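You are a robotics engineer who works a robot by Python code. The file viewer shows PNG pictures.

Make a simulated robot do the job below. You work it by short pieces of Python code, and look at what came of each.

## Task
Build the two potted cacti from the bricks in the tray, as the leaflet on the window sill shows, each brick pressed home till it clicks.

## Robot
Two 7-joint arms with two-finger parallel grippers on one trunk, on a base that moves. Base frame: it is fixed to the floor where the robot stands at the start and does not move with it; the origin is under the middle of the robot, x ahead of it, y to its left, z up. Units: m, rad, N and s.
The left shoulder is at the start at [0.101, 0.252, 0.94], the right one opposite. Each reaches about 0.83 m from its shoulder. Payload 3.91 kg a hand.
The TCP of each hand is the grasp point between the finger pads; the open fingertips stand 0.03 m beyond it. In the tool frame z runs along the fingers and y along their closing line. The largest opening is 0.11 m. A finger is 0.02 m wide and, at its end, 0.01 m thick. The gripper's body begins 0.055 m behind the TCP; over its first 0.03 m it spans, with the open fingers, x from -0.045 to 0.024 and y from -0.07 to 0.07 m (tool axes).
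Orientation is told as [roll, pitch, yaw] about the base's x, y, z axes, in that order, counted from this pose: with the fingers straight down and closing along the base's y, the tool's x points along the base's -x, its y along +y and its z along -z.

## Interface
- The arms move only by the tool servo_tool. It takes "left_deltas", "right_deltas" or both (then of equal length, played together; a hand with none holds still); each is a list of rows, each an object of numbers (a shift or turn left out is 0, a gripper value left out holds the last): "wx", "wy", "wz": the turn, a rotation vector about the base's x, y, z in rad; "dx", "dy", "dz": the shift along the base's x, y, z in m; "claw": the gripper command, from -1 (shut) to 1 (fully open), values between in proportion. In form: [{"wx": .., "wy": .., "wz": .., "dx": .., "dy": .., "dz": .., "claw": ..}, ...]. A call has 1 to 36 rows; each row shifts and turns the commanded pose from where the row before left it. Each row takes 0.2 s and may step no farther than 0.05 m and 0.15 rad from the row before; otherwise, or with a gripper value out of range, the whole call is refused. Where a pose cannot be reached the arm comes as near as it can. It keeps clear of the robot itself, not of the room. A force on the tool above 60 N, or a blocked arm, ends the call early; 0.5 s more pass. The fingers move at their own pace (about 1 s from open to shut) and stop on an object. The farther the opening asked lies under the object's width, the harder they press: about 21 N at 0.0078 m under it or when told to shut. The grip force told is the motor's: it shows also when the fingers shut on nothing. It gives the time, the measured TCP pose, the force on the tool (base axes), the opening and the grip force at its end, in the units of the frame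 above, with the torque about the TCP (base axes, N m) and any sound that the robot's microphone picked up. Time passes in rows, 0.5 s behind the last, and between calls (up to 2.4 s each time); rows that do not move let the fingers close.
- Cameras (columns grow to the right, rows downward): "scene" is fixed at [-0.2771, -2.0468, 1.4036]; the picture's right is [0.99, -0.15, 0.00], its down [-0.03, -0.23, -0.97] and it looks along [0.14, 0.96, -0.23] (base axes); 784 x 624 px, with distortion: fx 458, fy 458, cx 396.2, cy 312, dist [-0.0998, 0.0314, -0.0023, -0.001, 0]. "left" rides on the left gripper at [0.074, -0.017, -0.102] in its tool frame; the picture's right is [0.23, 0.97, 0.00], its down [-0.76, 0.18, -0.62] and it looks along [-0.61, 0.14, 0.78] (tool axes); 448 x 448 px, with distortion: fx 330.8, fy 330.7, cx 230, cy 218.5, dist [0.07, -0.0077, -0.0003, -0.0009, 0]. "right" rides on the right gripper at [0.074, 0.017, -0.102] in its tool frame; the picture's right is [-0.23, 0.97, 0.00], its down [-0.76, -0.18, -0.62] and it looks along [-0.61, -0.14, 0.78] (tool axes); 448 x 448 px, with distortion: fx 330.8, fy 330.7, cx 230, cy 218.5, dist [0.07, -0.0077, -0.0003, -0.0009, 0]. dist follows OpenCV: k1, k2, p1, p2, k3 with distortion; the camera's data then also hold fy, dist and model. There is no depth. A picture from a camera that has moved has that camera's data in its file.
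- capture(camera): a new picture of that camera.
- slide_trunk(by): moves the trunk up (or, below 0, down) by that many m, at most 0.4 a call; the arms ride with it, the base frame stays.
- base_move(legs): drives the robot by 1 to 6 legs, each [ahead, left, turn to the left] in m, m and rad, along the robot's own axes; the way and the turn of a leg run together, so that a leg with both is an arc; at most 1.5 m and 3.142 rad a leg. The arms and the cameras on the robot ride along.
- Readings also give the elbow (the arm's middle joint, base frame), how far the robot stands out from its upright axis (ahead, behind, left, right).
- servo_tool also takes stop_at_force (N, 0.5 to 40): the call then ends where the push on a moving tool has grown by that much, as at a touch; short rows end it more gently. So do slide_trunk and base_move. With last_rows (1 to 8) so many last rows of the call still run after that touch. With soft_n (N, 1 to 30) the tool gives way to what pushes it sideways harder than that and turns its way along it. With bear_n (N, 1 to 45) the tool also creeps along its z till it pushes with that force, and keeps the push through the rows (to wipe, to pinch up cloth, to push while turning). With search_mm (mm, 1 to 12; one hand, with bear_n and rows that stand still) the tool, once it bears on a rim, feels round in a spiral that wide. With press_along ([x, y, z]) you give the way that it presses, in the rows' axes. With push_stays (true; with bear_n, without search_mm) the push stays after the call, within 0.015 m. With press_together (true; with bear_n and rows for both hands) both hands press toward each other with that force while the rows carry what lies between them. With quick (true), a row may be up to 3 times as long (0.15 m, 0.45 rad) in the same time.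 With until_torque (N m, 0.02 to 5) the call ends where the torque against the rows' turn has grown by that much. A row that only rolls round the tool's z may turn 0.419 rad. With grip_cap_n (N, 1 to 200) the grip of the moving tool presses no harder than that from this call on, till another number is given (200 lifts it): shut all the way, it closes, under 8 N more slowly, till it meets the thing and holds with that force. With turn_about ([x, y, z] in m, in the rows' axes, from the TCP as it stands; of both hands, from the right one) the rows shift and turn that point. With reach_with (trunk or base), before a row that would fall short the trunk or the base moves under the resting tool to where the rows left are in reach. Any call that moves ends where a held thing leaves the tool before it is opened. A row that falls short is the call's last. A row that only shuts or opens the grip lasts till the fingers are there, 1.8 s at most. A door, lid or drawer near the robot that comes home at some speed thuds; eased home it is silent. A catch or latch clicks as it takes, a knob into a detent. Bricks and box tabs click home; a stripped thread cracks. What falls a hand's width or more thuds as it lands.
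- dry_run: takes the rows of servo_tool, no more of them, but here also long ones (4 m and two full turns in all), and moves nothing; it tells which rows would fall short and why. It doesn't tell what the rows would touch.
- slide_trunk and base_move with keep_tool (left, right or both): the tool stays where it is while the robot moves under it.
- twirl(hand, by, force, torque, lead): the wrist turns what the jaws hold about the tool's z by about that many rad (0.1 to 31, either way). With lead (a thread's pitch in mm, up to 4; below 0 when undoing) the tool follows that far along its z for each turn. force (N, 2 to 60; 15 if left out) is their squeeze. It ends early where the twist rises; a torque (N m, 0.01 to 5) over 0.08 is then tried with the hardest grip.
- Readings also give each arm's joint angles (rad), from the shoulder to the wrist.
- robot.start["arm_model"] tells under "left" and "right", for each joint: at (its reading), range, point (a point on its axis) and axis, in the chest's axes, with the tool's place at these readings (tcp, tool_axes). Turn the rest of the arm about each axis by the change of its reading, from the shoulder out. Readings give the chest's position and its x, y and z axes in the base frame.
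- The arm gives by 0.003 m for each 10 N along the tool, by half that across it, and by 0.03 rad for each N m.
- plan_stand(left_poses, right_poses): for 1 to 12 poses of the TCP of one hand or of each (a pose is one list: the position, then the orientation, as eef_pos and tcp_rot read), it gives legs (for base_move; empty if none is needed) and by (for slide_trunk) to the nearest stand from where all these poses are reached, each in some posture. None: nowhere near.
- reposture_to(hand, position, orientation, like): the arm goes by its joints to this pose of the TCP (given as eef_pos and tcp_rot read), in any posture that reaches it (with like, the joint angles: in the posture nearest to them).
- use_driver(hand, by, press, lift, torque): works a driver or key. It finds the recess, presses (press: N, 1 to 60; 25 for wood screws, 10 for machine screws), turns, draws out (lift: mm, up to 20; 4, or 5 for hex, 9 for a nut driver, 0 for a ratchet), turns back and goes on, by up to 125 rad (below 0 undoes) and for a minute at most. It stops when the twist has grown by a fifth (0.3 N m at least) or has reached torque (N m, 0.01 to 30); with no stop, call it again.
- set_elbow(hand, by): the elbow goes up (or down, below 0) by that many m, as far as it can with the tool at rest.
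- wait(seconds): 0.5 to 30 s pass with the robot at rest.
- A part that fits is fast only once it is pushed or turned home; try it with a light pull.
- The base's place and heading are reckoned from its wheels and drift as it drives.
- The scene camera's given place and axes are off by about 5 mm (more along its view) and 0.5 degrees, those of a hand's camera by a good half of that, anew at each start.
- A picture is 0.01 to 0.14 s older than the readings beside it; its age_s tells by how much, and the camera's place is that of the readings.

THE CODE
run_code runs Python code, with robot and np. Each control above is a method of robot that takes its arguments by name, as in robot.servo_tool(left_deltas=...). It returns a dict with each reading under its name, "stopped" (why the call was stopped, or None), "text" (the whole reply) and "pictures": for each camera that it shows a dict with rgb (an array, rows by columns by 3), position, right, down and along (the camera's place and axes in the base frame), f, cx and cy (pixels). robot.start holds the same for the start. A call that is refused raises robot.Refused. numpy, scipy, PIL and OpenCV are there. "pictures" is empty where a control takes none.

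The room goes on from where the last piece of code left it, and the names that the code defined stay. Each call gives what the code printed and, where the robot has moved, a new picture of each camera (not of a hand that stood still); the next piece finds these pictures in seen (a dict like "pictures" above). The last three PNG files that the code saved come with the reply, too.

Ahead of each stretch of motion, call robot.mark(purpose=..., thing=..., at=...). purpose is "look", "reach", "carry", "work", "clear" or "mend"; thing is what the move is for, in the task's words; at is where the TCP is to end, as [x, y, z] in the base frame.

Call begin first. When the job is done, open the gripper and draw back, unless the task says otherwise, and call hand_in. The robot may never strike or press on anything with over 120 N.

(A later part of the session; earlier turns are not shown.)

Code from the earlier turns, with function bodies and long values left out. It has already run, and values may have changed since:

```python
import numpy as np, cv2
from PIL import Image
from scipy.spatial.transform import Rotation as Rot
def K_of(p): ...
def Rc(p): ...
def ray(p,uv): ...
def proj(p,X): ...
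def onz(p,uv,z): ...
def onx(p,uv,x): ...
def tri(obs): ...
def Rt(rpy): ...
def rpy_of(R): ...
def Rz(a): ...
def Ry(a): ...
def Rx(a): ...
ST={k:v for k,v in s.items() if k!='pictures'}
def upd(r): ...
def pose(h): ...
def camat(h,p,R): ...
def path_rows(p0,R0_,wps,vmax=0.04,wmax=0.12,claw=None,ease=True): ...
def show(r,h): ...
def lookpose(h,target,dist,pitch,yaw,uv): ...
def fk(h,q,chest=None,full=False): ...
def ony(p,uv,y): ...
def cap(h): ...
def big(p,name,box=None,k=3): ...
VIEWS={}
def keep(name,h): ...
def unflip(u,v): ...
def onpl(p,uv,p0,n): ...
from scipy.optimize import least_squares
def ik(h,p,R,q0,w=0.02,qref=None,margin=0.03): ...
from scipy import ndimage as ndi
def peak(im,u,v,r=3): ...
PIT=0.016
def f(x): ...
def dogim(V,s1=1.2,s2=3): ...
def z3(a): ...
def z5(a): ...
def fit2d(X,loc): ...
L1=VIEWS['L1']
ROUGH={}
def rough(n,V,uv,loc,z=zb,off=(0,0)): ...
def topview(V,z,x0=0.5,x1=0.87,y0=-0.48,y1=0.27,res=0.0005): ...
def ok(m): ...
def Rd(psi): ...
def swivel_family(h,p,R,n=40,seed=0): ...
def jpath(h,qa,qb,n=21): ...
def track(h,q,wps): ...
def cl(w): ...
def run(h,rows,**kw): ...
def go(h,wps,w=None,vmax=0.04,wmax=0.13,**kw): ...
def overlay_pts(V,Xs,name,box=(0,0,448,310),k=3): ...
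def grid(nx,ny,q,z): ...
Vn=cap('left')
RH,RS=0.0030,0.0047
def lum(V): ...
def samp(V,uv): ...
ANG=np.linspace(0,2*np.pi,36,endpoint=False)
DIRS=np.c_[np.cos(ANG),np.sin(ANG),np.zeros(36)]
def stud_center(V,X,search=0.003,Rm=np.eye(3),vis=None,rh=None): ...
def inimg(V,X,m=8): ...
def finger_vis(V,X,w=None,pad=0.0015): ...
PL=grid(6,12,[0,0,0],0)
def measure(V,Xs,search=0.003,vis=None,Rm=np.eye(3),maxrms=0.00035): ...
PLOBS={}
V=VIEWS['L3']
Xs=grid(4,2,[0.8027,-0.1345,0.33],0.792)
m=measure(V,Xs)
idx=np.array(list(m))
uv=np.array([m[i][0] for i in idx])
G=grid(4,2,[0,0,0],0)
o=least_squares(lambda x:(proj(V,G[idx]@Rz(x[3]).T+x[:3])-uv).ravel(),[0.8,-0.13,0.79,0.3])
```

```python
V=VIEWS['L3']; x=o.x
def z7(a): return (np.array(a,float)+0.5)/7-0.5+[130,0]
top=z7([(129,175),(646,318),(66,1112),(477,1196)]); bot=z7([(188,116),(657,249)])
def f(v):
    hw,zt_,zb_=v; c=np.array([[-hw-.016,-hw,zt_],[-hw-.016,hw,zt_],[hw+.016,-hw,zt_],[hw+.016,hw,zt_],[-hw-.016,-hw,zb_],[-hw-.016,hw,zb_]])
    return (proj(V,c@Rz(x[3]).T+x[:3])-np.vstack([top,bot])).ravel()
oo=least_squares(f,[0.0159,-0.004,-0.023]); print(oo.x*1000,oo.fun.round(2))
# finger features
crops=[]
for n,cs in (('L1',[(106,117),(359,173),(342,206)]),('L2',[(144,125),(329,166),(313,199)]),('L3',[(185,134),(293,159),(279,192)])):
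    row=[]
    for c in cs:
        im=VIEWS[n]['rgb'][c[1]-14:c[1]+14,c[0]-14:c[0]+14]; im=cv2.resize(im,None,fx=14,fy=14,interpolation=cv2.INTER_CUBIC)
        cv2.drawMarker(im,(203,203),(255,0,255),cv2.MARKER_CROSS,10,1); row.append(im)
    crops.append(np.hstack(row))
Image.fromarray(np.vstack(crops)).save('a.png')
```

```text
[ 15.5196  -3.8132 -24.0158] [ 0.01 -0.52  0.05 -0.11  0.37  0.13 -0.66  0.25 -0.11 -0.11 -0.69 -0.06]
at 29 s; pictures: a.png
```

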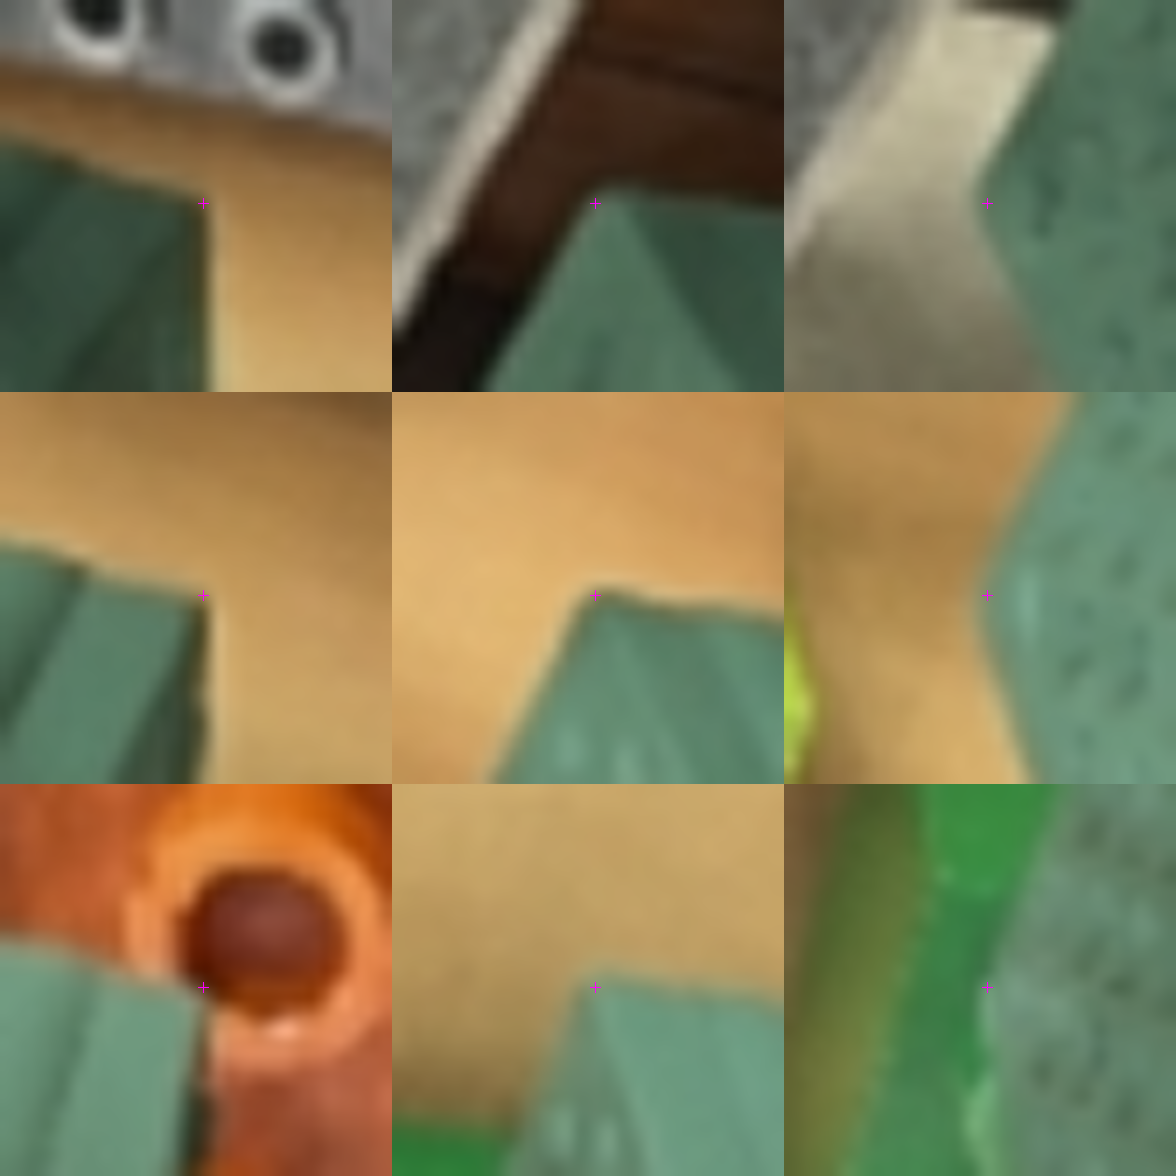

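```python
def nominal(h):
    ts=[];Ms=[]
    for V in VIEWS.values():
        if V['hand']==h:
            p,R=V['tcp']; ts.append(R.T@(V.get('pos0',V['position'])-p)); Ms.append(V.get('Rc0',Rc(V))@R)
    return np.mean(ts,0),Rot.from_matrix(Ms).mean().as_matrix()
NOM={'left':(np.array([0.074,-0.017,-0.102]),nominal('left')[1]),'right':(np.array([0.074,0.017,-0.102]),nominal('right')[1])}
print(nominal('left')[0],nominal('right')[0])
def fused(V):
    if 'fused' not in V:
        V.setdefault('pos0',V['position'].copy()); V.setdefault('Rc0',Rc(V))
        p,R=V['tcp']; t,M=NOM[V['hand']]; R2=V['Rc0'].T@M; p2=V['pos0']-R2@t
        V['fused']=((p+p2)/2,Rot.from_matrix([R,R2]).mean().as_matrix())
    return V['fused']
HE={'left':np.zeros(6),'right':np.zeros(6)}
def mkcam(V,p,R,he=None):
    h=V['hand']; he=HE[h] if he is None else he; t,M=NOM[h]
    W=M@Rot.from_rotvec(he[3:]).as_matrix().T@R.T
    return dict(position=p+R@(t+he[:3]),right=W[0],down=W[1],along=W[2],f=V['f'],fy=V['fy'],cx=V['cx'],cy=V['cy'],dist=V['dist'])
def setcam(V,p=None,R=None):
    if p is None: p,R=fused(V)
    fused(V); V.update(mkcam(V,p,R)); V['tcp']=(p,R)
FOBS={'left':[(0.1102,(106.3,116.8),(359.0,171.8),(341.3,205.8)),(0.0799,(144.3,125.0),(328.6,165.5),(312.2,199.8)),(0.046,(185.2,134.6),(292.7,157.7),(278.2,193.0))],'right':[]}
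OBS=[(n,'plate',PL[PLOBS[n][0]],PLOBS[n][1]) for n in PLOBS]   # view, object, local pts, pixels
def BA(hands,objs0,verbose=True,extra=None):
    obs=[o_ for o_ in OBS if VIEWS[o_[0]]['hand'] in hands]
    vn=sorted({o_[0] for o_ in obs}); on=sorted({o_[1] for o_ in obs})
    x0=np.r_[np.concatenate([HE[h] for h in hands]),0.009,0.03,0,np.concatenate([objs0[k] for k in on]),np.zeros(6*len(vn))]
    a=6*len(hands); b=a+3; c=b+4*len(on)
    def f(x):
        res=[]; he={h:x[6*i:6*i+6] for i,h in enumerate(hands)}; xa,za,ya=x[a:b]
        for h in hands:
            res+=[he[h][:3]/0.003,he[h][3:]/0.006]
            cam=mkcam(VIEWS['L1' if h=='left' else 'R1'],np.zeros(3),np.eye(3),he[h]); sg=1 if h=='left' else -1
            for w,A,B,Bf in FOBS[h]:
                res.append((proj(cam,[[xa,-sg*(w/2+ya),za],[xa,sg*(w/2+ya),za],[-xa,sg*(w/2+ya),za]])-[A,B,Bf]).ravel()/np.array([.4,.4,.4,.4,.6,.9]))
        res.append([(za-0.03)/0.001,ya/0.0005])
        cams={}
        for i,n in enumerate(vn):
            d=x[c+6*i:c+6*i+6]; V=VIEWS[n]; p,R=fused(V)
            cams[n]=mkcam(V,p+d[:3],Rot.from_rotvec(d[3:]).as_matrix()@R,he[V['hand']]); res+=[d[:3]/0.0006,d[3:]/0.0015]
        for n,k,loc,uv in obs:
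            q=x[b+4*on.index(k):][:4]; res.append((proj(cams[n],loc@Rz(q[3]).T+q[:3])-uv).ravel()/(0.15*max(1,np.sqrt(len(loc)/16))))
        return np.concatenate(res)
    o=least_squares(f,x0,x_scale=0.001,loss='soft_l1',f_scale=2.0); x=o.x
    sd=np.sqrt(np.diag(np.linalg.pinv(o.jac.T@o.jac)))
    for i,h in enumerate(hands):
        HE[h]=x[6*i:6*i+6]
        if verbose: print(h,'he mm/mrad',np.round(HE[h]*1e3,2),'sd',np.round(sd[6*i:6*i+6]*1e3,2))
    objs={k:x[b+4*i:b+4*i+4] for i,k in enumerate(on)}
    if verbose:
        print('finger',np.round(x[a:b]*1e3,2),'chi',np.sqrt((o.fun**2).mean()).round(2))
        for k in on: print(k,objs[k])
        print('view corr rms',np.round(x[c:].reshape(-1,6).std(0)*1e3,2))
    return objs,{n:x[c+6*i:c+6*i+6] for i,n in enumerate(vn)}
OBJ={'plate':np.array([0.708,-0.015,0.779,0.025])}
objs,vc=BA(['left'],OBJ); OBJ.update(objs); print(vc)
```

```text
[ 0.0738 -0.0171 -0.1023] [ 0.0737  0.0165 -0.1017]
left he mm/mrad [-1.81 -2.22 -0.46  0.11  2.99 -1.38] sd [0.48 0.29 1.13 1.51 2.02 1.68]
finger [ 9.68 30.05  1.01] chi 0.32
plate [ 0.7094 -0.0172  0.779   0.0266]
view corr rms [0.09 0.13 0.13 0.15 0.2  0.58]
{'L1': array([ 0.0001,  0.0002,  0.0002,  0.0002, -0.0002, -0.0002]), 'L2': array([-0.    , -0.    ,  0.    , -0.0002,  0.0003,  0.0009]), 'L3': array([-0.0001, -0.0001, -0.0002, -0.    ,  0.    , -0.0004])}
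at 29 s; pictures: none, as the robot has not moved
```

```python
HS=0.004; HB=0.0192; HP=0.0064
TYPES={'2x4':(4,2,HB),'2x2':(2,2,HB),'4x4':(4,4,HP),'slope':(4,2,HB),'round':(1,1,HB),'plate':(6,12,HP)}
KIND=dict(o1='2x4',o2='2x4',o3='2x4',o4='2x4',w1='2x4',w2='2x4',g4='2x4',g1='2x2',g2='2x2',g3='2x2',lime='2x2',b1='4x4',b2='4x4',l1='slope',l2='slope',c1='round',c2='round',red='round',yel='round',plate='plate')
def studs(k):
    t=KIND[k]; nx,ny,h=TYPES[t]; g=grid(nx,ny,[0,0,0],0)
    return g[g[:,1]>0] if t=='slope' else g
ZF=0.7686
for k,q in ROUGH.items():
    if k in KIND: OBJ[k]=np.array([q[0],q[1],ZF+TYPES[KIND[k]][2]+HS,q[2]])   # origin at the level of the stud tops
OBJ['o4']=np.array([0.8035,-0.1365,0.792,0.33]); OBJ['w2']=np.array([0.8075,-0.2075,0.792,1.21])
def world(k,q=None):
    q=OBJ[k] if q is None else q; return studs(k)@Rz(q[3]).T+q[:3]
def fitobj(V,k,search=0.004,zsig=0.0006,q0=None,vis=None,store=None,verbose=True,maxrms=0.00035):
    q=np.array(OBJ[k] if q0 is None else q0,float); z0=q[2]; G=studs(k); q00=q.copy()
    for it,se in enumerate((search,0.001)):
        m=measure(V,world(k,q),se,vis=vis,maxrms=maxrms)
        if not m: print(k,'not seen'); return None
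        idx=np.array(list(m)); uv=np.array([m[i][0] for i in idx])
        o=least_squares(lambda x:np.r_[(proj(V,G[idx]@Rz(x[3]).T+x[:3])-uv).ravel()/0.15,(x[2]-z0)/zsig,(x[3]-q00[3])/0.2],q,loss='soft_l1',f_scale=2,x_scale=[1e-3,1e-3,1e-3,1e-2]); q=o.x
    res=o.fun[:-2]*0.15
    if verbose: print(k,'n',len(idx),'xyz',np.round(q[:3],4),'yaw',round(np.degrees(q[3]),2),'rms',np.sqrt((res**2).mean()).round(2),'max',np.abs(res).max().round(2),'moved mm',np.round((q-q00)[:3]*1e3,1))
    if store: OBS.append((store,k,G[idx],uv))
    return q
INTRAY=set(KIND)-{'plate'}
def footprint(k):
    nx,ny,h=TYPES[KIND[k]]; q=OBJ[k]
    if KIND[k]=='round': P=DIRS[:,:2]*0.008
    else: P=np.array([[-nx,-ny],[nx,-ny],[nx,ny],[-nx,ny]])*PIT/2
    return P@Rz(q[3])[:2,:2].T+q[:2]
def dense(P,n=20): return np.vstack([np.linspace(P[i],P[(i+1)%len(P)],n) for i in range(len(P))])
def clearance(xy,psi,w,skip,top=4):
    out=[]
    for sg in(-1,1):
        F=np.array([[-.0105,sg*w/2],[.0105,sg*w/2],[.0105,sg*(w/2+.0115)],[-.0105,sg*(w/2+.0115)]])@Rz(psi)[:2,:2].T+xy[:2]; Fd=dense(F)
        for k in list(INTRAY)+['plate']:
            if k==skip: continue
            c=(footprint(k)*1000).astype(np.float32); d=min(-cv2.pointPolygonTest(c,(float(a*1000),float(b*1000)),True) for a,b in Fd); out.append((round(d,1),k,sg))
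        c=(TRAY*1000).astype(np.float32); out.append((round(min(cv2.pointPolygonTest(c,(float(a*1000),float(b*1000)),True) for a,b in Fd),1),'rim',sg))
    return sorted(out)[:top]
TRAY=np.array([[0.545,-0.437],[0.838,-0.441],[0.848,0.222],[0.556,0.231]])
for n in('L1','L2','L3'): setcam(VIEWS[n])
V=VIEWS['L3']
for k in('o4','w2'):
    OBJ[k]=fitobj(V,k,0.005,zsig=0.002)
for k in('o2','lime','g3'): OBJ[k]=fitobj(VIEWS['L2'],k,0.005,store='L2')
for k in('g1','g2','o1','red'): OBJ[k]=fitobj(VIEWS['L1'],k,0.005,store='L1')
print(clearance(OBJ['o4'],OBJ['o4'][3],0.046,'o4'))
```

```text
o4 n 5 xyz [ 0.8037 -0.1355  0.7921] yaw 18.92 rms 0.04 max 0.08 moved mm [0.2 1.  0.1]
w2 n 4 xyz [ 0.8083 -0.2079  0.7916] yaw 69.35 rms 0.01 max 0.02 moved mm [ 0.8 -0.4 -0.4]
o2 n 5 xyz [0.7413 0.1689 0.7917] yaw 40.51 rms 0.06 max 0.11 moved mm [ 1.  -1.4 -0.1]
lime n 4 xyz [0.8198 0.0991 0.7919] yaw 10.77 rms 0.04 max 0.07 moved mm [ 0.7 -1.9  0.1]
g3 n 2 xyz [ 0.821  -0.0485  0.7918] yaw 23.17 rms 0.0 max 0.0 moved mm [ 1.9 -2.6 -0. ]
g1 n 2 xyz [0.5875 0.1763 0.7918] yaw 8.58 rms 0.02 max 0.02 moved mm [ 0.5 -2.4  0. ]
g2 n 4 xyz [0.6376 0.1727 0.7917] yaw 26.07 rms 0.18 max 0.29 moved mm [ 0.6 -2.3 -0.1]
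o1 n 3 xyz [0.6037 0.0798 0.7918] yaw 51.1 rms 0.06 max 0.09 moved mm [ 0.3 -2.4 -0. ]
red n 1 xyz [0.5826 0.2169 0.7918] yaw 0.0 rms 0.0 max 0.0 moved mm [ 0.6 -2.2  0. ]
[(0.8, 'w2', -1), (17.4, 'rim', -1), (22.7, 'plate', 1), (31.6, 'g3', 1)]
at 29 s; pictures: none, as the robot has not moved
```

```python
cam=mkcam(VIEWS['L1'],np.zeros(3),np.eye(3))
for nm,pts in dict(step_in=[(170,425),(305,452),(457,486)],step_out=[(110,425),(257,457),(410,487)],tip_out=[(240,342),(362,370),(487,398)]).items():
    ws=[0.1102,0.0799,0.046]
    o=least_squares(lambda v:np.concatenate([proj(cam,[[v[0],-(w/2+v[1]),v[2]]])[0]-z3(p_) for w,p_ in zip(ws,pts)]),[0.01,0.01,0.01]); print(nm,o.x*1e3,o.fun.round(1))
q=OBJ['o4']; print(clearance(q,q[3],0.040,'o4'))
robot.mark(purpose='reach',thing='orange 2x4 brick',at=[float(q[0]),float(q[1]),0.806])
go('left',[([q[0],q[1],0.829],Rd(q[3]))],w=0.040,vmax=0.015)
def look(name,h):
    V=keep(name,h); V['w']=ST[h+'_width']; setcam(V); return V
V=look('L4','left'); print(V['tcp'][0],rpy_of(V['tcp'][1]))
OBJ['o4']=fitobj(V,'o4',0.003,zsig=0.002); q2=fitobj(V,'plate',0.003,zsig=0.002,store='L4')
p,R=V['tcp']; print('in tool',R.T@(OBJ['o4'][:3]-p))
```

```text
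step_in [ 8.635  10.4545  4.6986] [-0.6 -0.2  1.1  0.6 -0.5 -0.5]
step_out [ 8.9009 15.1053  1.4745] [ 0.1  0.1 -0.1 -0.4  0.1  0.2]
tip_out [ 9.4108 10.286  27.7961] [ 0.3  0.1 -0.5 -0.1  0.3  0.1]
[(3.6, 'w2', -1), (18.4, 'rim', -1), (23.6, 'plate', 1), (34.1, 'g3', 1)]
left t 29.9 pos [0.8039, -0.1367, 0.83] rot [-0.001, -0.001, 0.335] F [0.3, 0.6, -0.9] T [0.01, -0.02, 0.0] w 0.0402 g 0.2 q [1.983, -0.227, -1.801, 0.745, 1.665, -1.363, 1.312] stop None
[ 0.805  -0.1358  0.83  ] [-0.0008 -0.0019  0.3346]
o4 n 8 xyz [ 0.8034 -0.1362  0.7927] yaw 18.9 rms 0.08 max 0.22 moved mm [-0.3 -0.7  0.7]
plate n 6 xyz [ 0.7092 -0.0178  0.78  ] yaw 1.59 rms 0.08 max 0.2 moved mm [-0.2 -0.6  0.9]
in tool [0.0016 0.0001 0.0373]
at 30 s; pictures: scene, left
```

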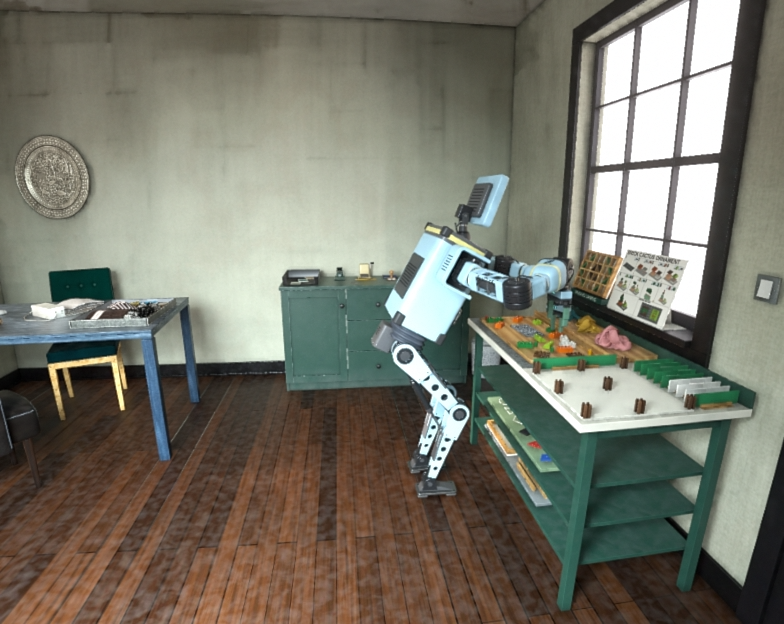

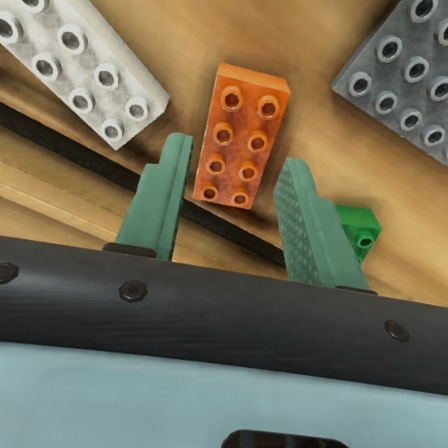

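```python
def relrows(d,w=(0,0,0),n=1,claw=None):
    r=dict(dx=float(d[0]/n),dy=float(d[1]/n),dz=float(d[2]/n),wx=float(w[0]/n),wy=float(w[1]/n),wz=float(w[2]/n))
    if claw is not None: r['claw']=float(claw)
    return [dict(r) for i in range(n)]
def wrap(a,per=np.pi): return (a+per/2)%per-per/2
def level(R,psi): return Rot.from_matrix(Rd(psi)@R.T).as_rotvec()
GZ=0.0143   # tool z of the stud tops in a grasp
p,R=V['tcp']; q=OBJ['o4']
d=q[:3]+[0,0,GZ]-p; w=level(R,q[3]); print(d,w)
rows=relrows(d*[1,1,0.3],w,1)+relrows(d*[0,0,0.7],n=3)
r=run('left',rows,stop_at_force=6)
if r['stopped'] is None:
    r=run('left',[dict(claw=-1.0)])
V=look('L5','left'); p,R=V['tcp']
q=fitobj(V,'o4',0.003,zsig=0.002); print('in tool',R.T@(q[:3]-p),np.degrees(q[3]-rpy_of(R)[2]))
big(V,'a.png',(120,60,350,280),5)
```

```text
[-0.0015 -0.0004 -0.023 ] [ 0.0001  0.002  -0.0048]
left t 31.2 pos [0.8039, -0.1375, 0.8053] rot [-0.001, -0.002, 0.327] F [-1.0, 0.6, -0.4] T [-0.01, 0.01, 0.01] w 0.0402 g 0.2 q [1.932, -0.251, -1.808, 0.689, 1.639, -1.337, 1.281] stop None
left t 31.8 pos [0.804, -0.1375, 0.8055] rot [-0.001, -0.004, 0.327] F [0.7, -0.1, 0.6] T [0.02, -0.01, 0.02] w 0.0307 g 20.6 q [1.932, -0.251, -1.808, 0.691, 1.639, -1.337, 1.281] stop None
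o4 n 8 xyz [ 0.8038 -0.1376  0.7925] yaw 19.25 rms 0.1 max 0.2 moved mm [ 0.4 -1.4 -0.2]
in tool [ 0.0011 -0.0001  0.0128] 0.5598617385356276
at 32 s; pictures: scene, left, a.png
```

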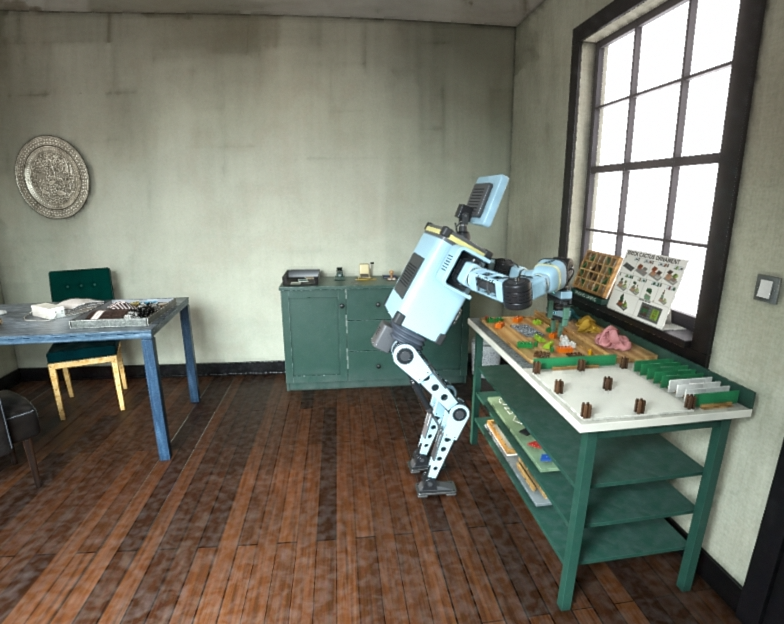

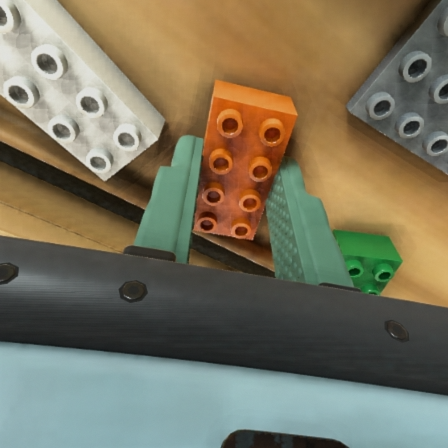

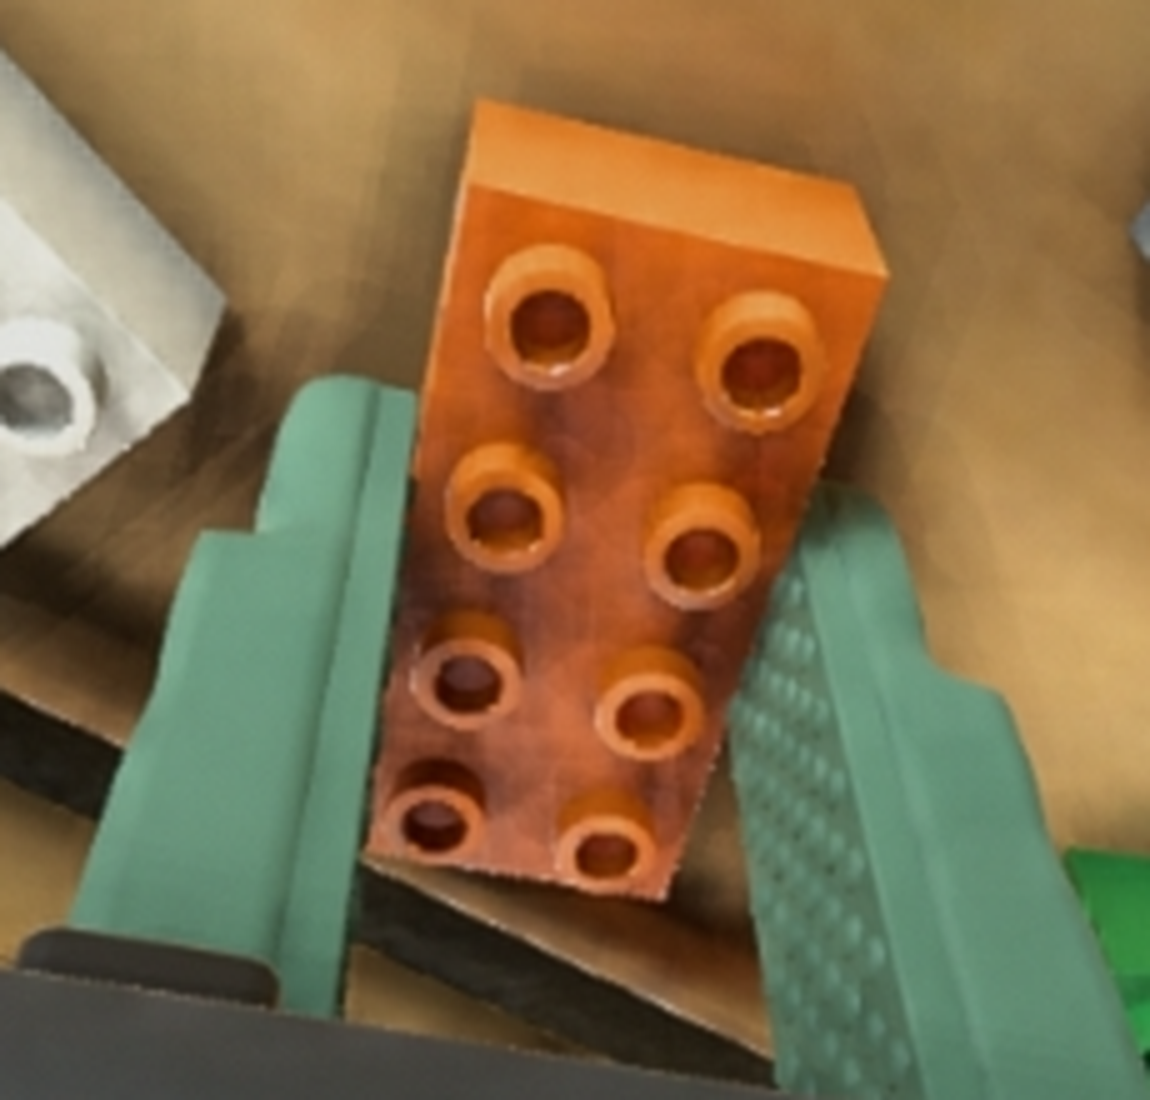

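```python
def cell(col,row): return np.array([(row-2.5)*PIT,-(col-5.5)*PIT])
# name: (col,row centre, stud-top height above the plate's stud tops, yaw in plate)
TG=dict(o4=(2.5,3.5,HB,90),o1=(2.5,1.5,HB,90),w1=(8.5,3.5,HB,90),w2=(8.5,1.5,HB,90),
        o3=(3.5,2.5,2*HB,0),o2=(1.5,2.5,2*HB,0),b1=(8.5,2.5,HB+HP,0),b2=(2.5,2.5,2*HB+HP,0),
        l1=(7.5,2.5,2*HB+HP,180),l2=(9.5,2.5,2*HB+HP,0),
        g1=(2.5,2.5,3*HB+HP,0),lime=(8.5,2.5,3*HB+HP,0),g4=(2.5,2.5,4*HB+HP,90),yel=(8,2,4*HB+HP,0),
        g2=(2.5,2.5,5*HB+HP,0),c1=(1,2,5*HB+HP,0),c2=(4,2,5*HB+HP,0),g3=(2.5,2.5,6*HB+HP,0),red=(3,2,7*HB+HP,0))
def tloc(k):
    c,r_,h,y=TG[k]; return np.r_[cell(c,r_),h,np.radians(y)]
def target(k,pl=None):
    pl=OBJ['plate'] if pl is None else pl; t=tloc(k)
    return np.r_[pl[:3]+Rz(pl[3])@t[:3],pl[3]+t[3]]
def smooth_path(P,n=60):
    """rounded polyline through P (list of xyz): quadratic corners"""
    P=[np.array(p,float) for p in P]; out=[P[0]]
    for i in range(1,len(P)-1):
        a,b,c=P[i-1],P[i],P[i+1]; la,lc=np.linalg.norm(b-a),np.linalg.norm(c-b)
        ra=min(0.45*la,0.02); rc=min(0.45*lc,0.02)
        s_=b+(a-b)/la*ra; e_=b+(c-b)/lc*rc
        for t in np.linspace(0,1,7): out.append((1-t)**2*s_+2*t*(1-t)*b+t*t*e_)
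    out.append(P[-1]); return np.array(out)
def arc_rows(h,P,psi1,claw=None,vmax=0.035,wmax=0.13,f0=0.1,f1=0.9,zslow=2.5,claw_from=0.0,psi0=None,Rend=None):
    """flowing path from the present TCP through P; the hand turns (by psi1-psi0, unwrapped) in the middle part"""
    p0,R0_=pose(h); C=smooth_path([p0]+list(P))
    psi0=rpy_of(R0_)[2] if psi0 is None else psi0
    dl=np.linalg.norm(np.diff(C,axis=0)*[1,1,zslow],axis=1); cum=np.r_[0,np.cumsum(dl)]
    n=int(max(np.ceil(cum[-1]/vmax)+1,np.ceil(abs(psi1-psi0)/wmax/(f1-f0)*1.12),3))
    while True:
        w=np.ones(n); w[0]=0.5; w[-1]=0.35
        if n>5: w[-2]=0.75
        u=np.r_[0,np.cumsum(w)]/w.sum()
        Ps=np.array([np.interp(u*cum[-1],cum,C[:,j]) for j in range(3)]).T
        g=np.clip((u-f0)/(f1-f0),0,1)
        tilt0=Rot.from_matrix(R0_@Rd(psi0).T).as_rotvec()
        tilt1=np.zeros(3) if Rend is None else Rot.from_matrix(Rend@Rd(psi1).T).as_rotvec()
        Rs=[Rot.from_rotvec(tilt0*(1-a)+tilt1*a).as_matrix()@Rd(psi0+(psi1-psi0)*a) for a in g]
        rows=[]
        for i in range(n):
            d=Ps[i+1]-Ps[i]; w_=Rot.from_matrix(Rs[i+1]@Rs[i].T).as_rotvec()
            r=dict(dx=float(d[0]),dy=float(d[1]),dz=float(d[2]),wx=float(w_[0]),wy=float(w_[1]),wz=float(w_[2]))
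            if claw is not None and u[i]>=claw_from: r['claw']=float(claw)
            rows.append(r)
        if max(np.linalg.norm([r['wx'],r['wy'],r['wz']]) for r in rows)<0.148 and max(np.linalg.norm([r['dx'],r['dy'],r['dz']]) for r in rows)<0.049: return rows
        n+=1
def dry(h,rows):
    t=robot.dry_run(**{h+'_deltas':rows})['text']
    if 'every row' not in t: print('DRY:',t)
    return 'every row' in t
INH={}
INH['o4']=(R.T@(q[:3]-p),q[3]-rpy_of(R)[2]); INTRAY.discard('o4')
def tcp_for(k,psi_near,gap,per=np.pi):
    """TCP pose that puts held part k 'gap' above its home"""
    t=target(k); off,dy=INH[k]; psi=psi_near+wrap(t[3]-dy-psi_near,per)
    return t[:3]+[0,0,gap]-Rd(psi)@off,psi
pt,psi=tcp_for('o4',1.57,0.008); print(pt,psi)
p0=pose('left')[0]
rows=arc_rows('left',[[p0[0],p0[1],0.846],[pt[0],pt[1],0.846],pt],psi,f0=0.2,f1=0.88); print(len(rows))
if dry('left',rows):
    robot.mark(purpose='carry',thing='orange 2x4 brick',at=(pt-[0,0,0.008]).tolist())
    r=run('left',rows)
    V=look('L6','left'); big(V,'a.png')
```

```text
[0.724  0.0324 0.819 ] 1.5876048614541223
16
left t 35.2 pos [0.7233, 0.0355, 0.8198] rot [0.001, 0.001, 1.593] F [1.0, 0.0, -0.1] T [-0.02, -0.03, 0.01] w 0.0307 g 20.9 q [2.121, 0.393, -1.948, 1.686, 1.576, -1.208, 2.878] stop None
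at 35 s; pictures: scene, left, a.png
```

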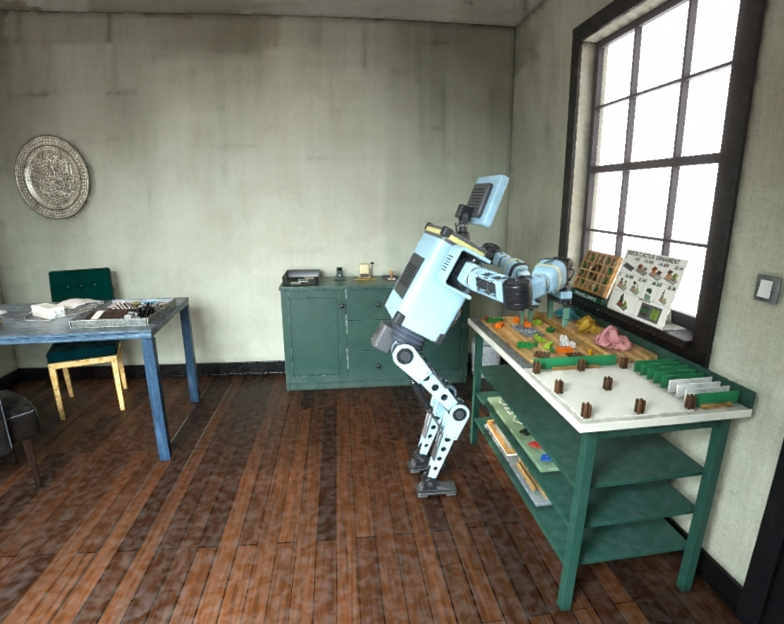

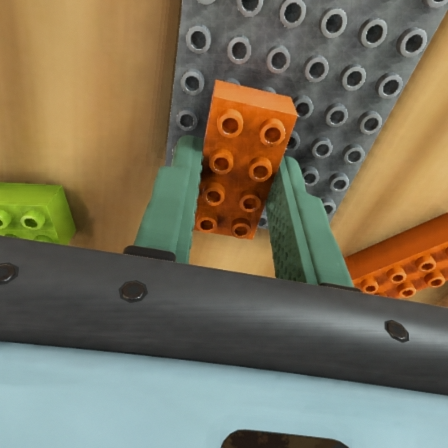

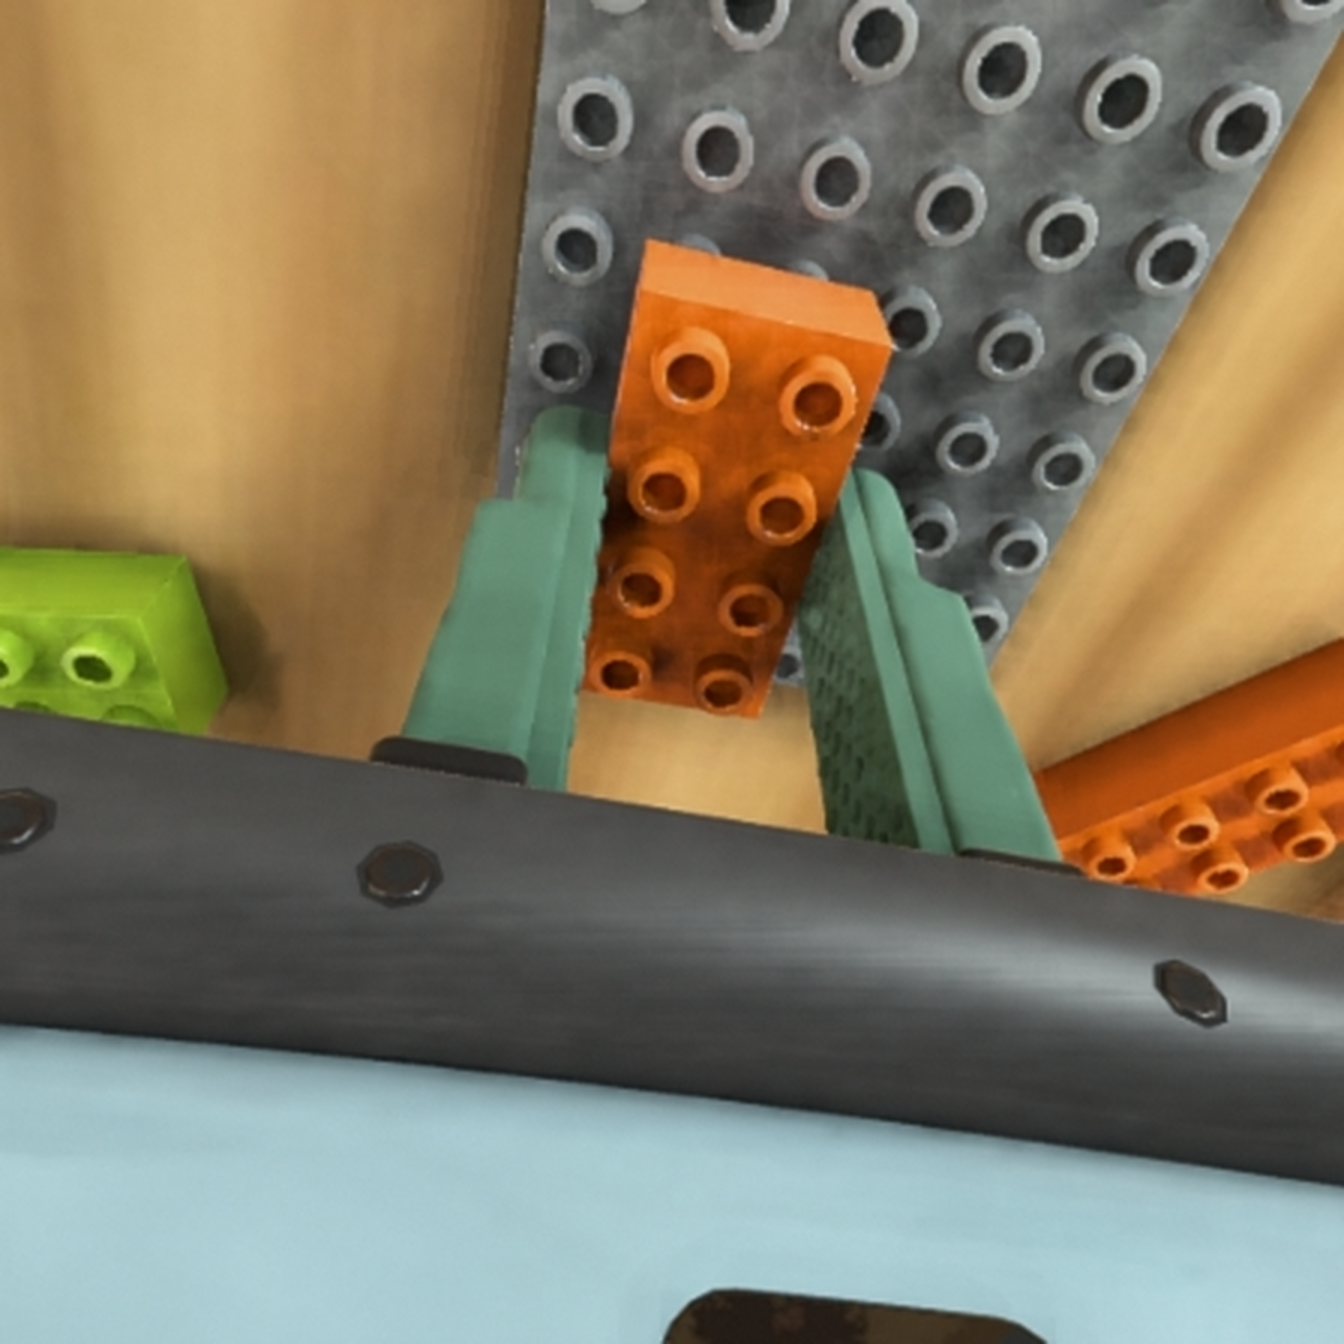

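```python
PLACED=[]
def box_of(k,q):
    nx,ny,h=TYPES[KIND[k]]
    return (np.array(q[:3]),Rz(q[3]),np.array([-nx*PIT/2,-ny*PIT/2,-HS-h]),np.array([nx*PIT/2,ny*PIT/2,-HS]))
def box_vis(V,boxes,pad=0.0008):
    def vis(X):
        X=np.atleast_2d(X); ok_=np.ones(len(X),bool)
        for c,Rm,lo,hi,own in boxes:
            o=Rm.T@(V['position']-c); T=(X-c)@Rm; d=T-o
            lo_=lo-[pad,pad,0]; hi_=hi+[pad,pad,0]
            for l_,h_,lim in((lo_,hi_,1.0),(np.r_[lo[:2]+0.003,hi[2]],np.r_[hi[:2]-0.003,-0.0007],None)):
                with np.errstate(divide='ignore',invalid='ignore'):
                    t0=(l_-o)/d; t1=(h_-o)/d
                tn=np.minimum(t0,t1).max(1); tf=np.maximum(t0,t1).min(1)
                hit=(tn<tf)&(tn<1.0)&(tf>0)
                if lim is None: hit&=T[:,2]<-0.003
                ok_&=~hit
        return ok_
    return vis
def asm_studs():
    out=[PL]
    for k in PLACED:
        t=tloc(k); out.append(studs(k)@Rz(t[3]).T+t[:3])
    return np.vstack(out)
def R6(x): return Rot.from_rotvec([x[4],x[5],0]).as_matrix()@Rz(x[3])
def fit6(V,G,q0,vis,search,zsig,tsig,name='',xysig=0.01,yawsig=0.1,maxrms=0.0003):
    x=np.r_[q0[:4],0,0]; x00=x.copy()
    for se in(search,0.0008):
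        m=measure(V,G@R6(x).T+x[:3],se,vis=vis(x),maxrms=maxrms)
        if not m: print(name,'not seen'); return None,None
        idx=np.array(list(m)); uv=np.array([m[i][0] for i in idx])
        sg=np.array([xysig,xysig,zsig,yawsig,tsig,tsig])
        f=lambda x:np.r_[(proj(V,G[idx]@R6(x).T+x[:3])-uv).ravel()/0.15,(x-x00)/sg]
        o=least_squares(f,x,loss='cauchy',f_scale=2.5,x_scale=[1e-3,1e-3,1e-3,1e-2,1e-2,1e-2]); x=o.x
    res=np.linalg.norm(o.fun[:-6].reshape(-1,2),axis=1)*0.15
    print(name,'n',len(idx),'xyz',np.round(x[:3],4),'yaw',round(np.degrees(x[3]),2),'tilt',np.round(np.degrees(x[4:]),2),'rms',np.sqrt((res**2).mean()).round(2),'max',res.max().round(2),'d mm',np.round((x-x00)[:3]*1e3,1))
    g=res<0.6
    return x,(G[idx][g],uv[g])
def held_guess(V,k):
    p,R=V['tcp']; off,dy=INH[k]; return np.r_[p+R@off,rpy_of(R)[2]+dy]
def draw(V,items,name='a.png',box=(90,0,400,300),k=4):
    im=np.array(Image.fromarray(V['rgb'][box[1]:box[3],box[0]:box[2]]).resize(((box[2]-box[0])*k,(box[3]-box[1])*k),Image.BICUBIC))
    for typ,X,col in items:
        u=(proj(V,X)-box[:2]+0.5)*k-0.5 if typ!='px' else (np.array(X)-box[:2]+0.5)*k-0.5
        u=np.clip(u,-5000,5000)
        if typ in('pts','px'):
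            for a in u: cv2.circle(im,(int(a[0]*16),int(a[1]*16)),32,col,-1,cv2.LINE_AA,4)
        else: cv2.polylines(im,[(u*16).astype(np.int32)],True,col,1,cv2.LINE_AA,4)
    Image.fromarray(im).save(name)
def outline(k,x,z):
    nx,ny,h=TYPES[KIND[k]]
    P=DIRS*0.0078 if KIND[k]=='round' else np.c_[dense(np.array([[-nx,-ny],[nx,-ny],[nx,ny],[-nx,ny]])*PIT/2*1.0,6),np.zeros(24)]
    P=P+[0,0,-HS-(h if z=='bot' else 0)]; x=np.r_[x,0,0][:6]
    return P@R6(x).T+x[:3]
def fit_asm(V,held=None,hq=None,search=0.004,store=None):
    def vis(x):
        b=[box_of(k,target(k,x[:4]))+(0,) for k in PLACED]
        if held: b.append(box_of(held,hq)+(0,))
        return box_vis(V,b)
    x,ob=fit6(V,asm_studs(),OBJ['plate'],vis,search,0.0015,0.003,'asm')
    if store and x is not None: OBS.append((store,'plate')+ob)
    return x,ob
def align(name,h,k,per=np.pi,zsig=0.0005,tsig=0.004,store=True,pic=True,V=None):
    V=look(name,h) if V is None else V
    g=held_guess(V,k)
    xh,obh=fit6(V,studs(k),g,lambda x:None,0.0025,zsig,tsig,k,yawsig=0.02)
    xa,oba=fit_asm(V,k,xh,store=name if store else None)
    t=tloc(k); Ra=R6(xa); T=xa[:3]+Ra@t[:3]
    hb=HS+TYPES[KIND[k]][2]
    d=Ra.T@((xh[:3]-R6(xh)@[0,0,hb])-(T-Ra@[0,0,hb]))       # base of the part against its seat, plate axes
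    dyaw=0 if KIND[k]=='round' else wrap(xh[3]-xa[3]-t[3],per)
    print('OFFSET mm',np.round(d*1e3,2),'yaw deg',round(np.degrees(dyaw),2),'tilt deg',np.round(np.degrees(xh[4:]-xa[4:]),2))
    p,R=V['tcp']; print('in tool',np.round(R.T@(xh[:3]-p)*1e3,2),'tool tilt',np.round(np.degrees(rpy_of(R)[:2]),2))
    if pic: draw(V,[('px',oba[1],(255,0,255)),('px',obh[1],(0,255,255)),('ln',outline(k,xh,'top'),(0,255,255)),('ln',outline(k,xh,'bot'),(0,120,255)),('ln',outline(k,np.r_[T,xa[3]+t[3],xa[4:]],'bot'),(255,255,0))])
    return dict(V=V,d=Rz(xa[3])@d,dyaw=dyaw,xh=xh,xa=xa)
A=align('L6','left','o4',zsig=0.002,tsig=0.02)
objs,vc=BA(['left'],OBJ); print(vc)
```

```text
o4 n 8 xyz [0.7238 0.0347 0.8063] yaw 91.59 tilt [-0.13 -0.12] rms 0.15 max 0.28 d mm [-0.1  0.2 -0.4]
asm n 17 xyz [ 0.71   -0.0167  0.7795] yaw 1.67 tilt [-0.06 -0.03] rms 0.14 max 0.29 d mm [0.6 0.5 0.5]
OFFSET mm [-0.63  2.92  7.66] yaw deg -0.07 tilt deg [-0.08 -0.08]
in tool [ 0.94 -0.01 13.17] tool tilt [0.03 0.16]
code26:47: RuntimeWarning: invalid value encountered in sqrt
  sd=np.sqrt(np.diag(np.linalg.pinv(o.jac.T@o.jac)))
left he mm/mrad [-1.66 -2.14 -0.37  0.21  2.02 -0.68] sd [0.42 0.24 1.08 1.23 1.57 1.57]
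finger [ 9.7  30.05  1.  ] chi 0.4
g1 [0.5879 0.1762 0.7932 0.149 ]
g2 [0.6388 0.1743 0.7873 0.4533]
g3 [ 0.821  -0.0485  0.7922  0.4051]
lime [0.8192 0.0987 0.793  0.1889]
o1 [0.6042 0.0802 0.7905 0.8914]
o2 [0.7413 0.169  0.7917 0.7079]
plate [ 0.7096 -0.0172  0.7793  0.0265]
red [ 0.5831  0.2187  0.788  -0.0194]
view corr rms [0.14 0.35 0.29 0.1  0.3  1.05]
{'L1': array([ 0.0001,  0.0003,  0.0003,  0.    , -0.0001,  0.0003]), 'L2': array([-0.    , -0.    ,  0.0002, -0.0002,  0.0004,  0.0015]), 'L3': array([ 0.    , -0.0002,  0.0001,  0.    ,  0.0002,  0.0001]), 'L4': array([ 0.0002,  0.0005, -0.0005, -0.    , -0.0003, -0.0004]), 'L6': array([-0.0003, -0.0005, -0.0002,  0.0001,  0.0006, -0.0018])}
at 35 s; pictures: a.png
```

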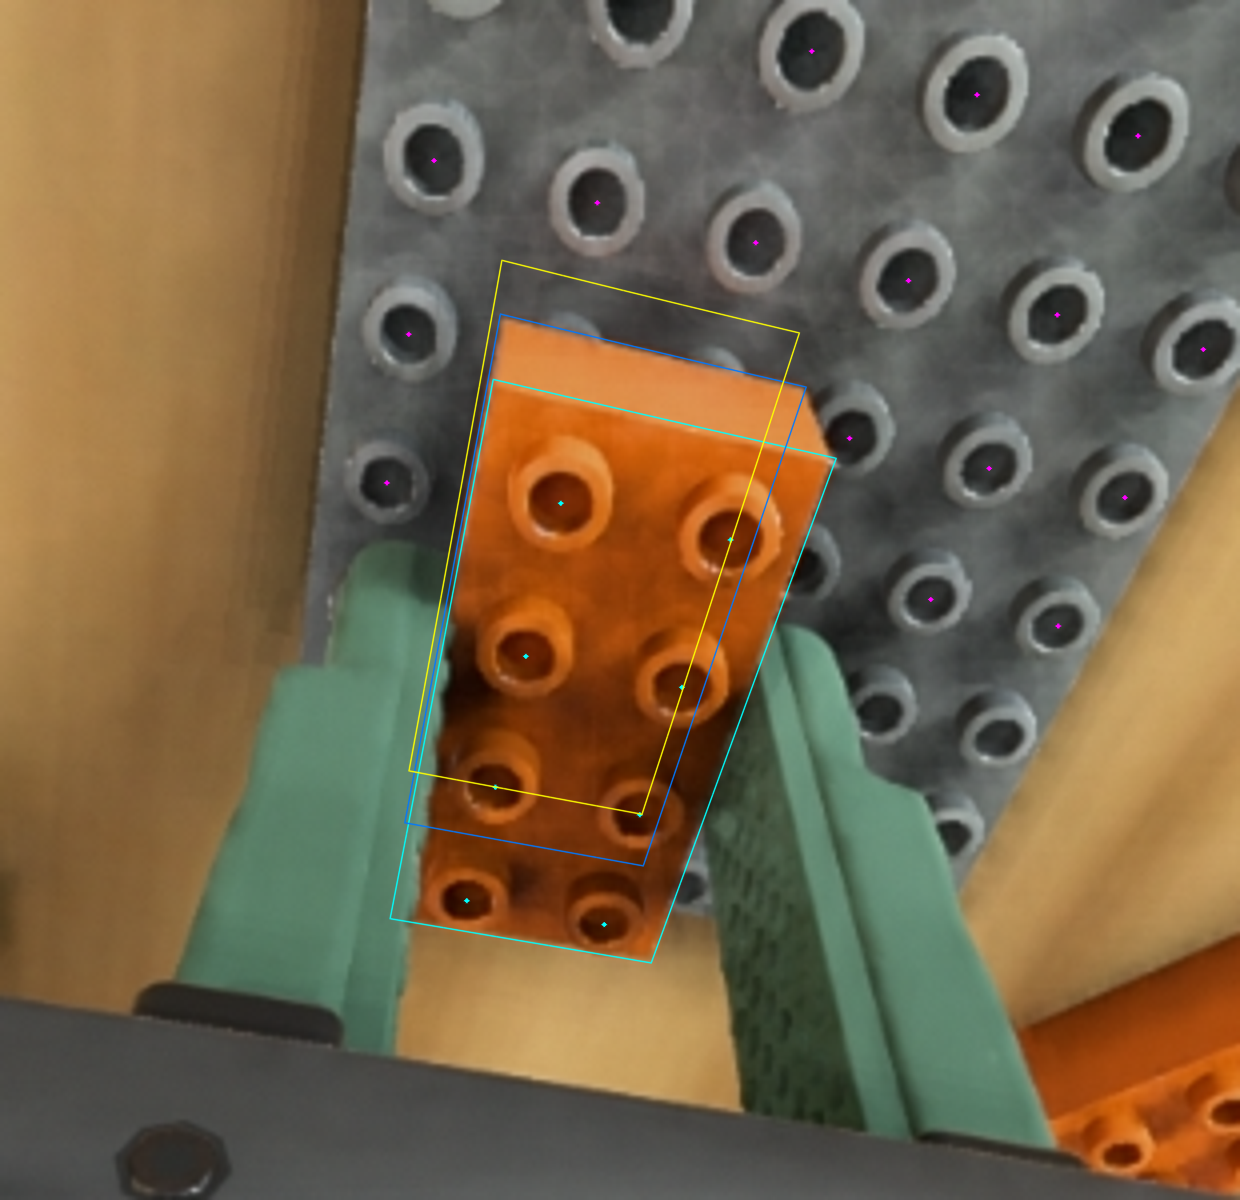

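```python
def correct(h,A,gap,n=2,tilt=True):
    d=-A['d']+[0,0,gap]; w=np.array([0,0,-A['dyaw']])
    if tilt: w[:2]=-(A['xh'][4:]-A['xa'][4:])
    # turn about the base of the part, not the TCP
    p,R=A['V']['tcp']; c=A['xh'][:3]-[0,0,0.02]; d=d-np.cross(w,c-p)
    print('step mm',np.round(d*1e3,2),'deg',np.round(np.degrees(w),2))
    return relrows(d,w,n)
r=run('left',correct('left',A,0.005,tilt=False))
A=align('L7','left','o4',zsig=0.002,tsig=0.02)
```

```text
step mm [ 0.71 -2.9  -2.66] deg [0.   0.   0.07]
left t 36.1 pos [0.7237, 0.0311, 0.818] rot [0.0, 0.001, 1.59] F [0.1, -0.1, -0.8] T [0.01, 0.0, -0.03] w 0.0307 g 20.8 q [2.114, 0.382, -1.948, 1.676, 1.573, -1.206, 2.88] stop None
o4 n 8 xyz [0.7239 0.0306 0.8049] yaw 91.41 tilt [-0.03 -0.12] rms 0.15 max 0.27 d mm [-0.1  0.1 -0.4]
asm n 17 xyz [ 0.709  -0.0173  0.7805] yaw 1.52 tilt [-0.01  0.  ] rms 0.13 max 0.37 d mm [-0.4 -0.1  1.5]
OFFSET mm [ 0.19 -0.52  5.25] yaw deg -0.11 tilt deg [-0.02 -0.13]
in tool [ 0.97 -0.01 13.17] tool tilt [0.04 0.15]
at 36 s; pictures: scene, left, a.png
```

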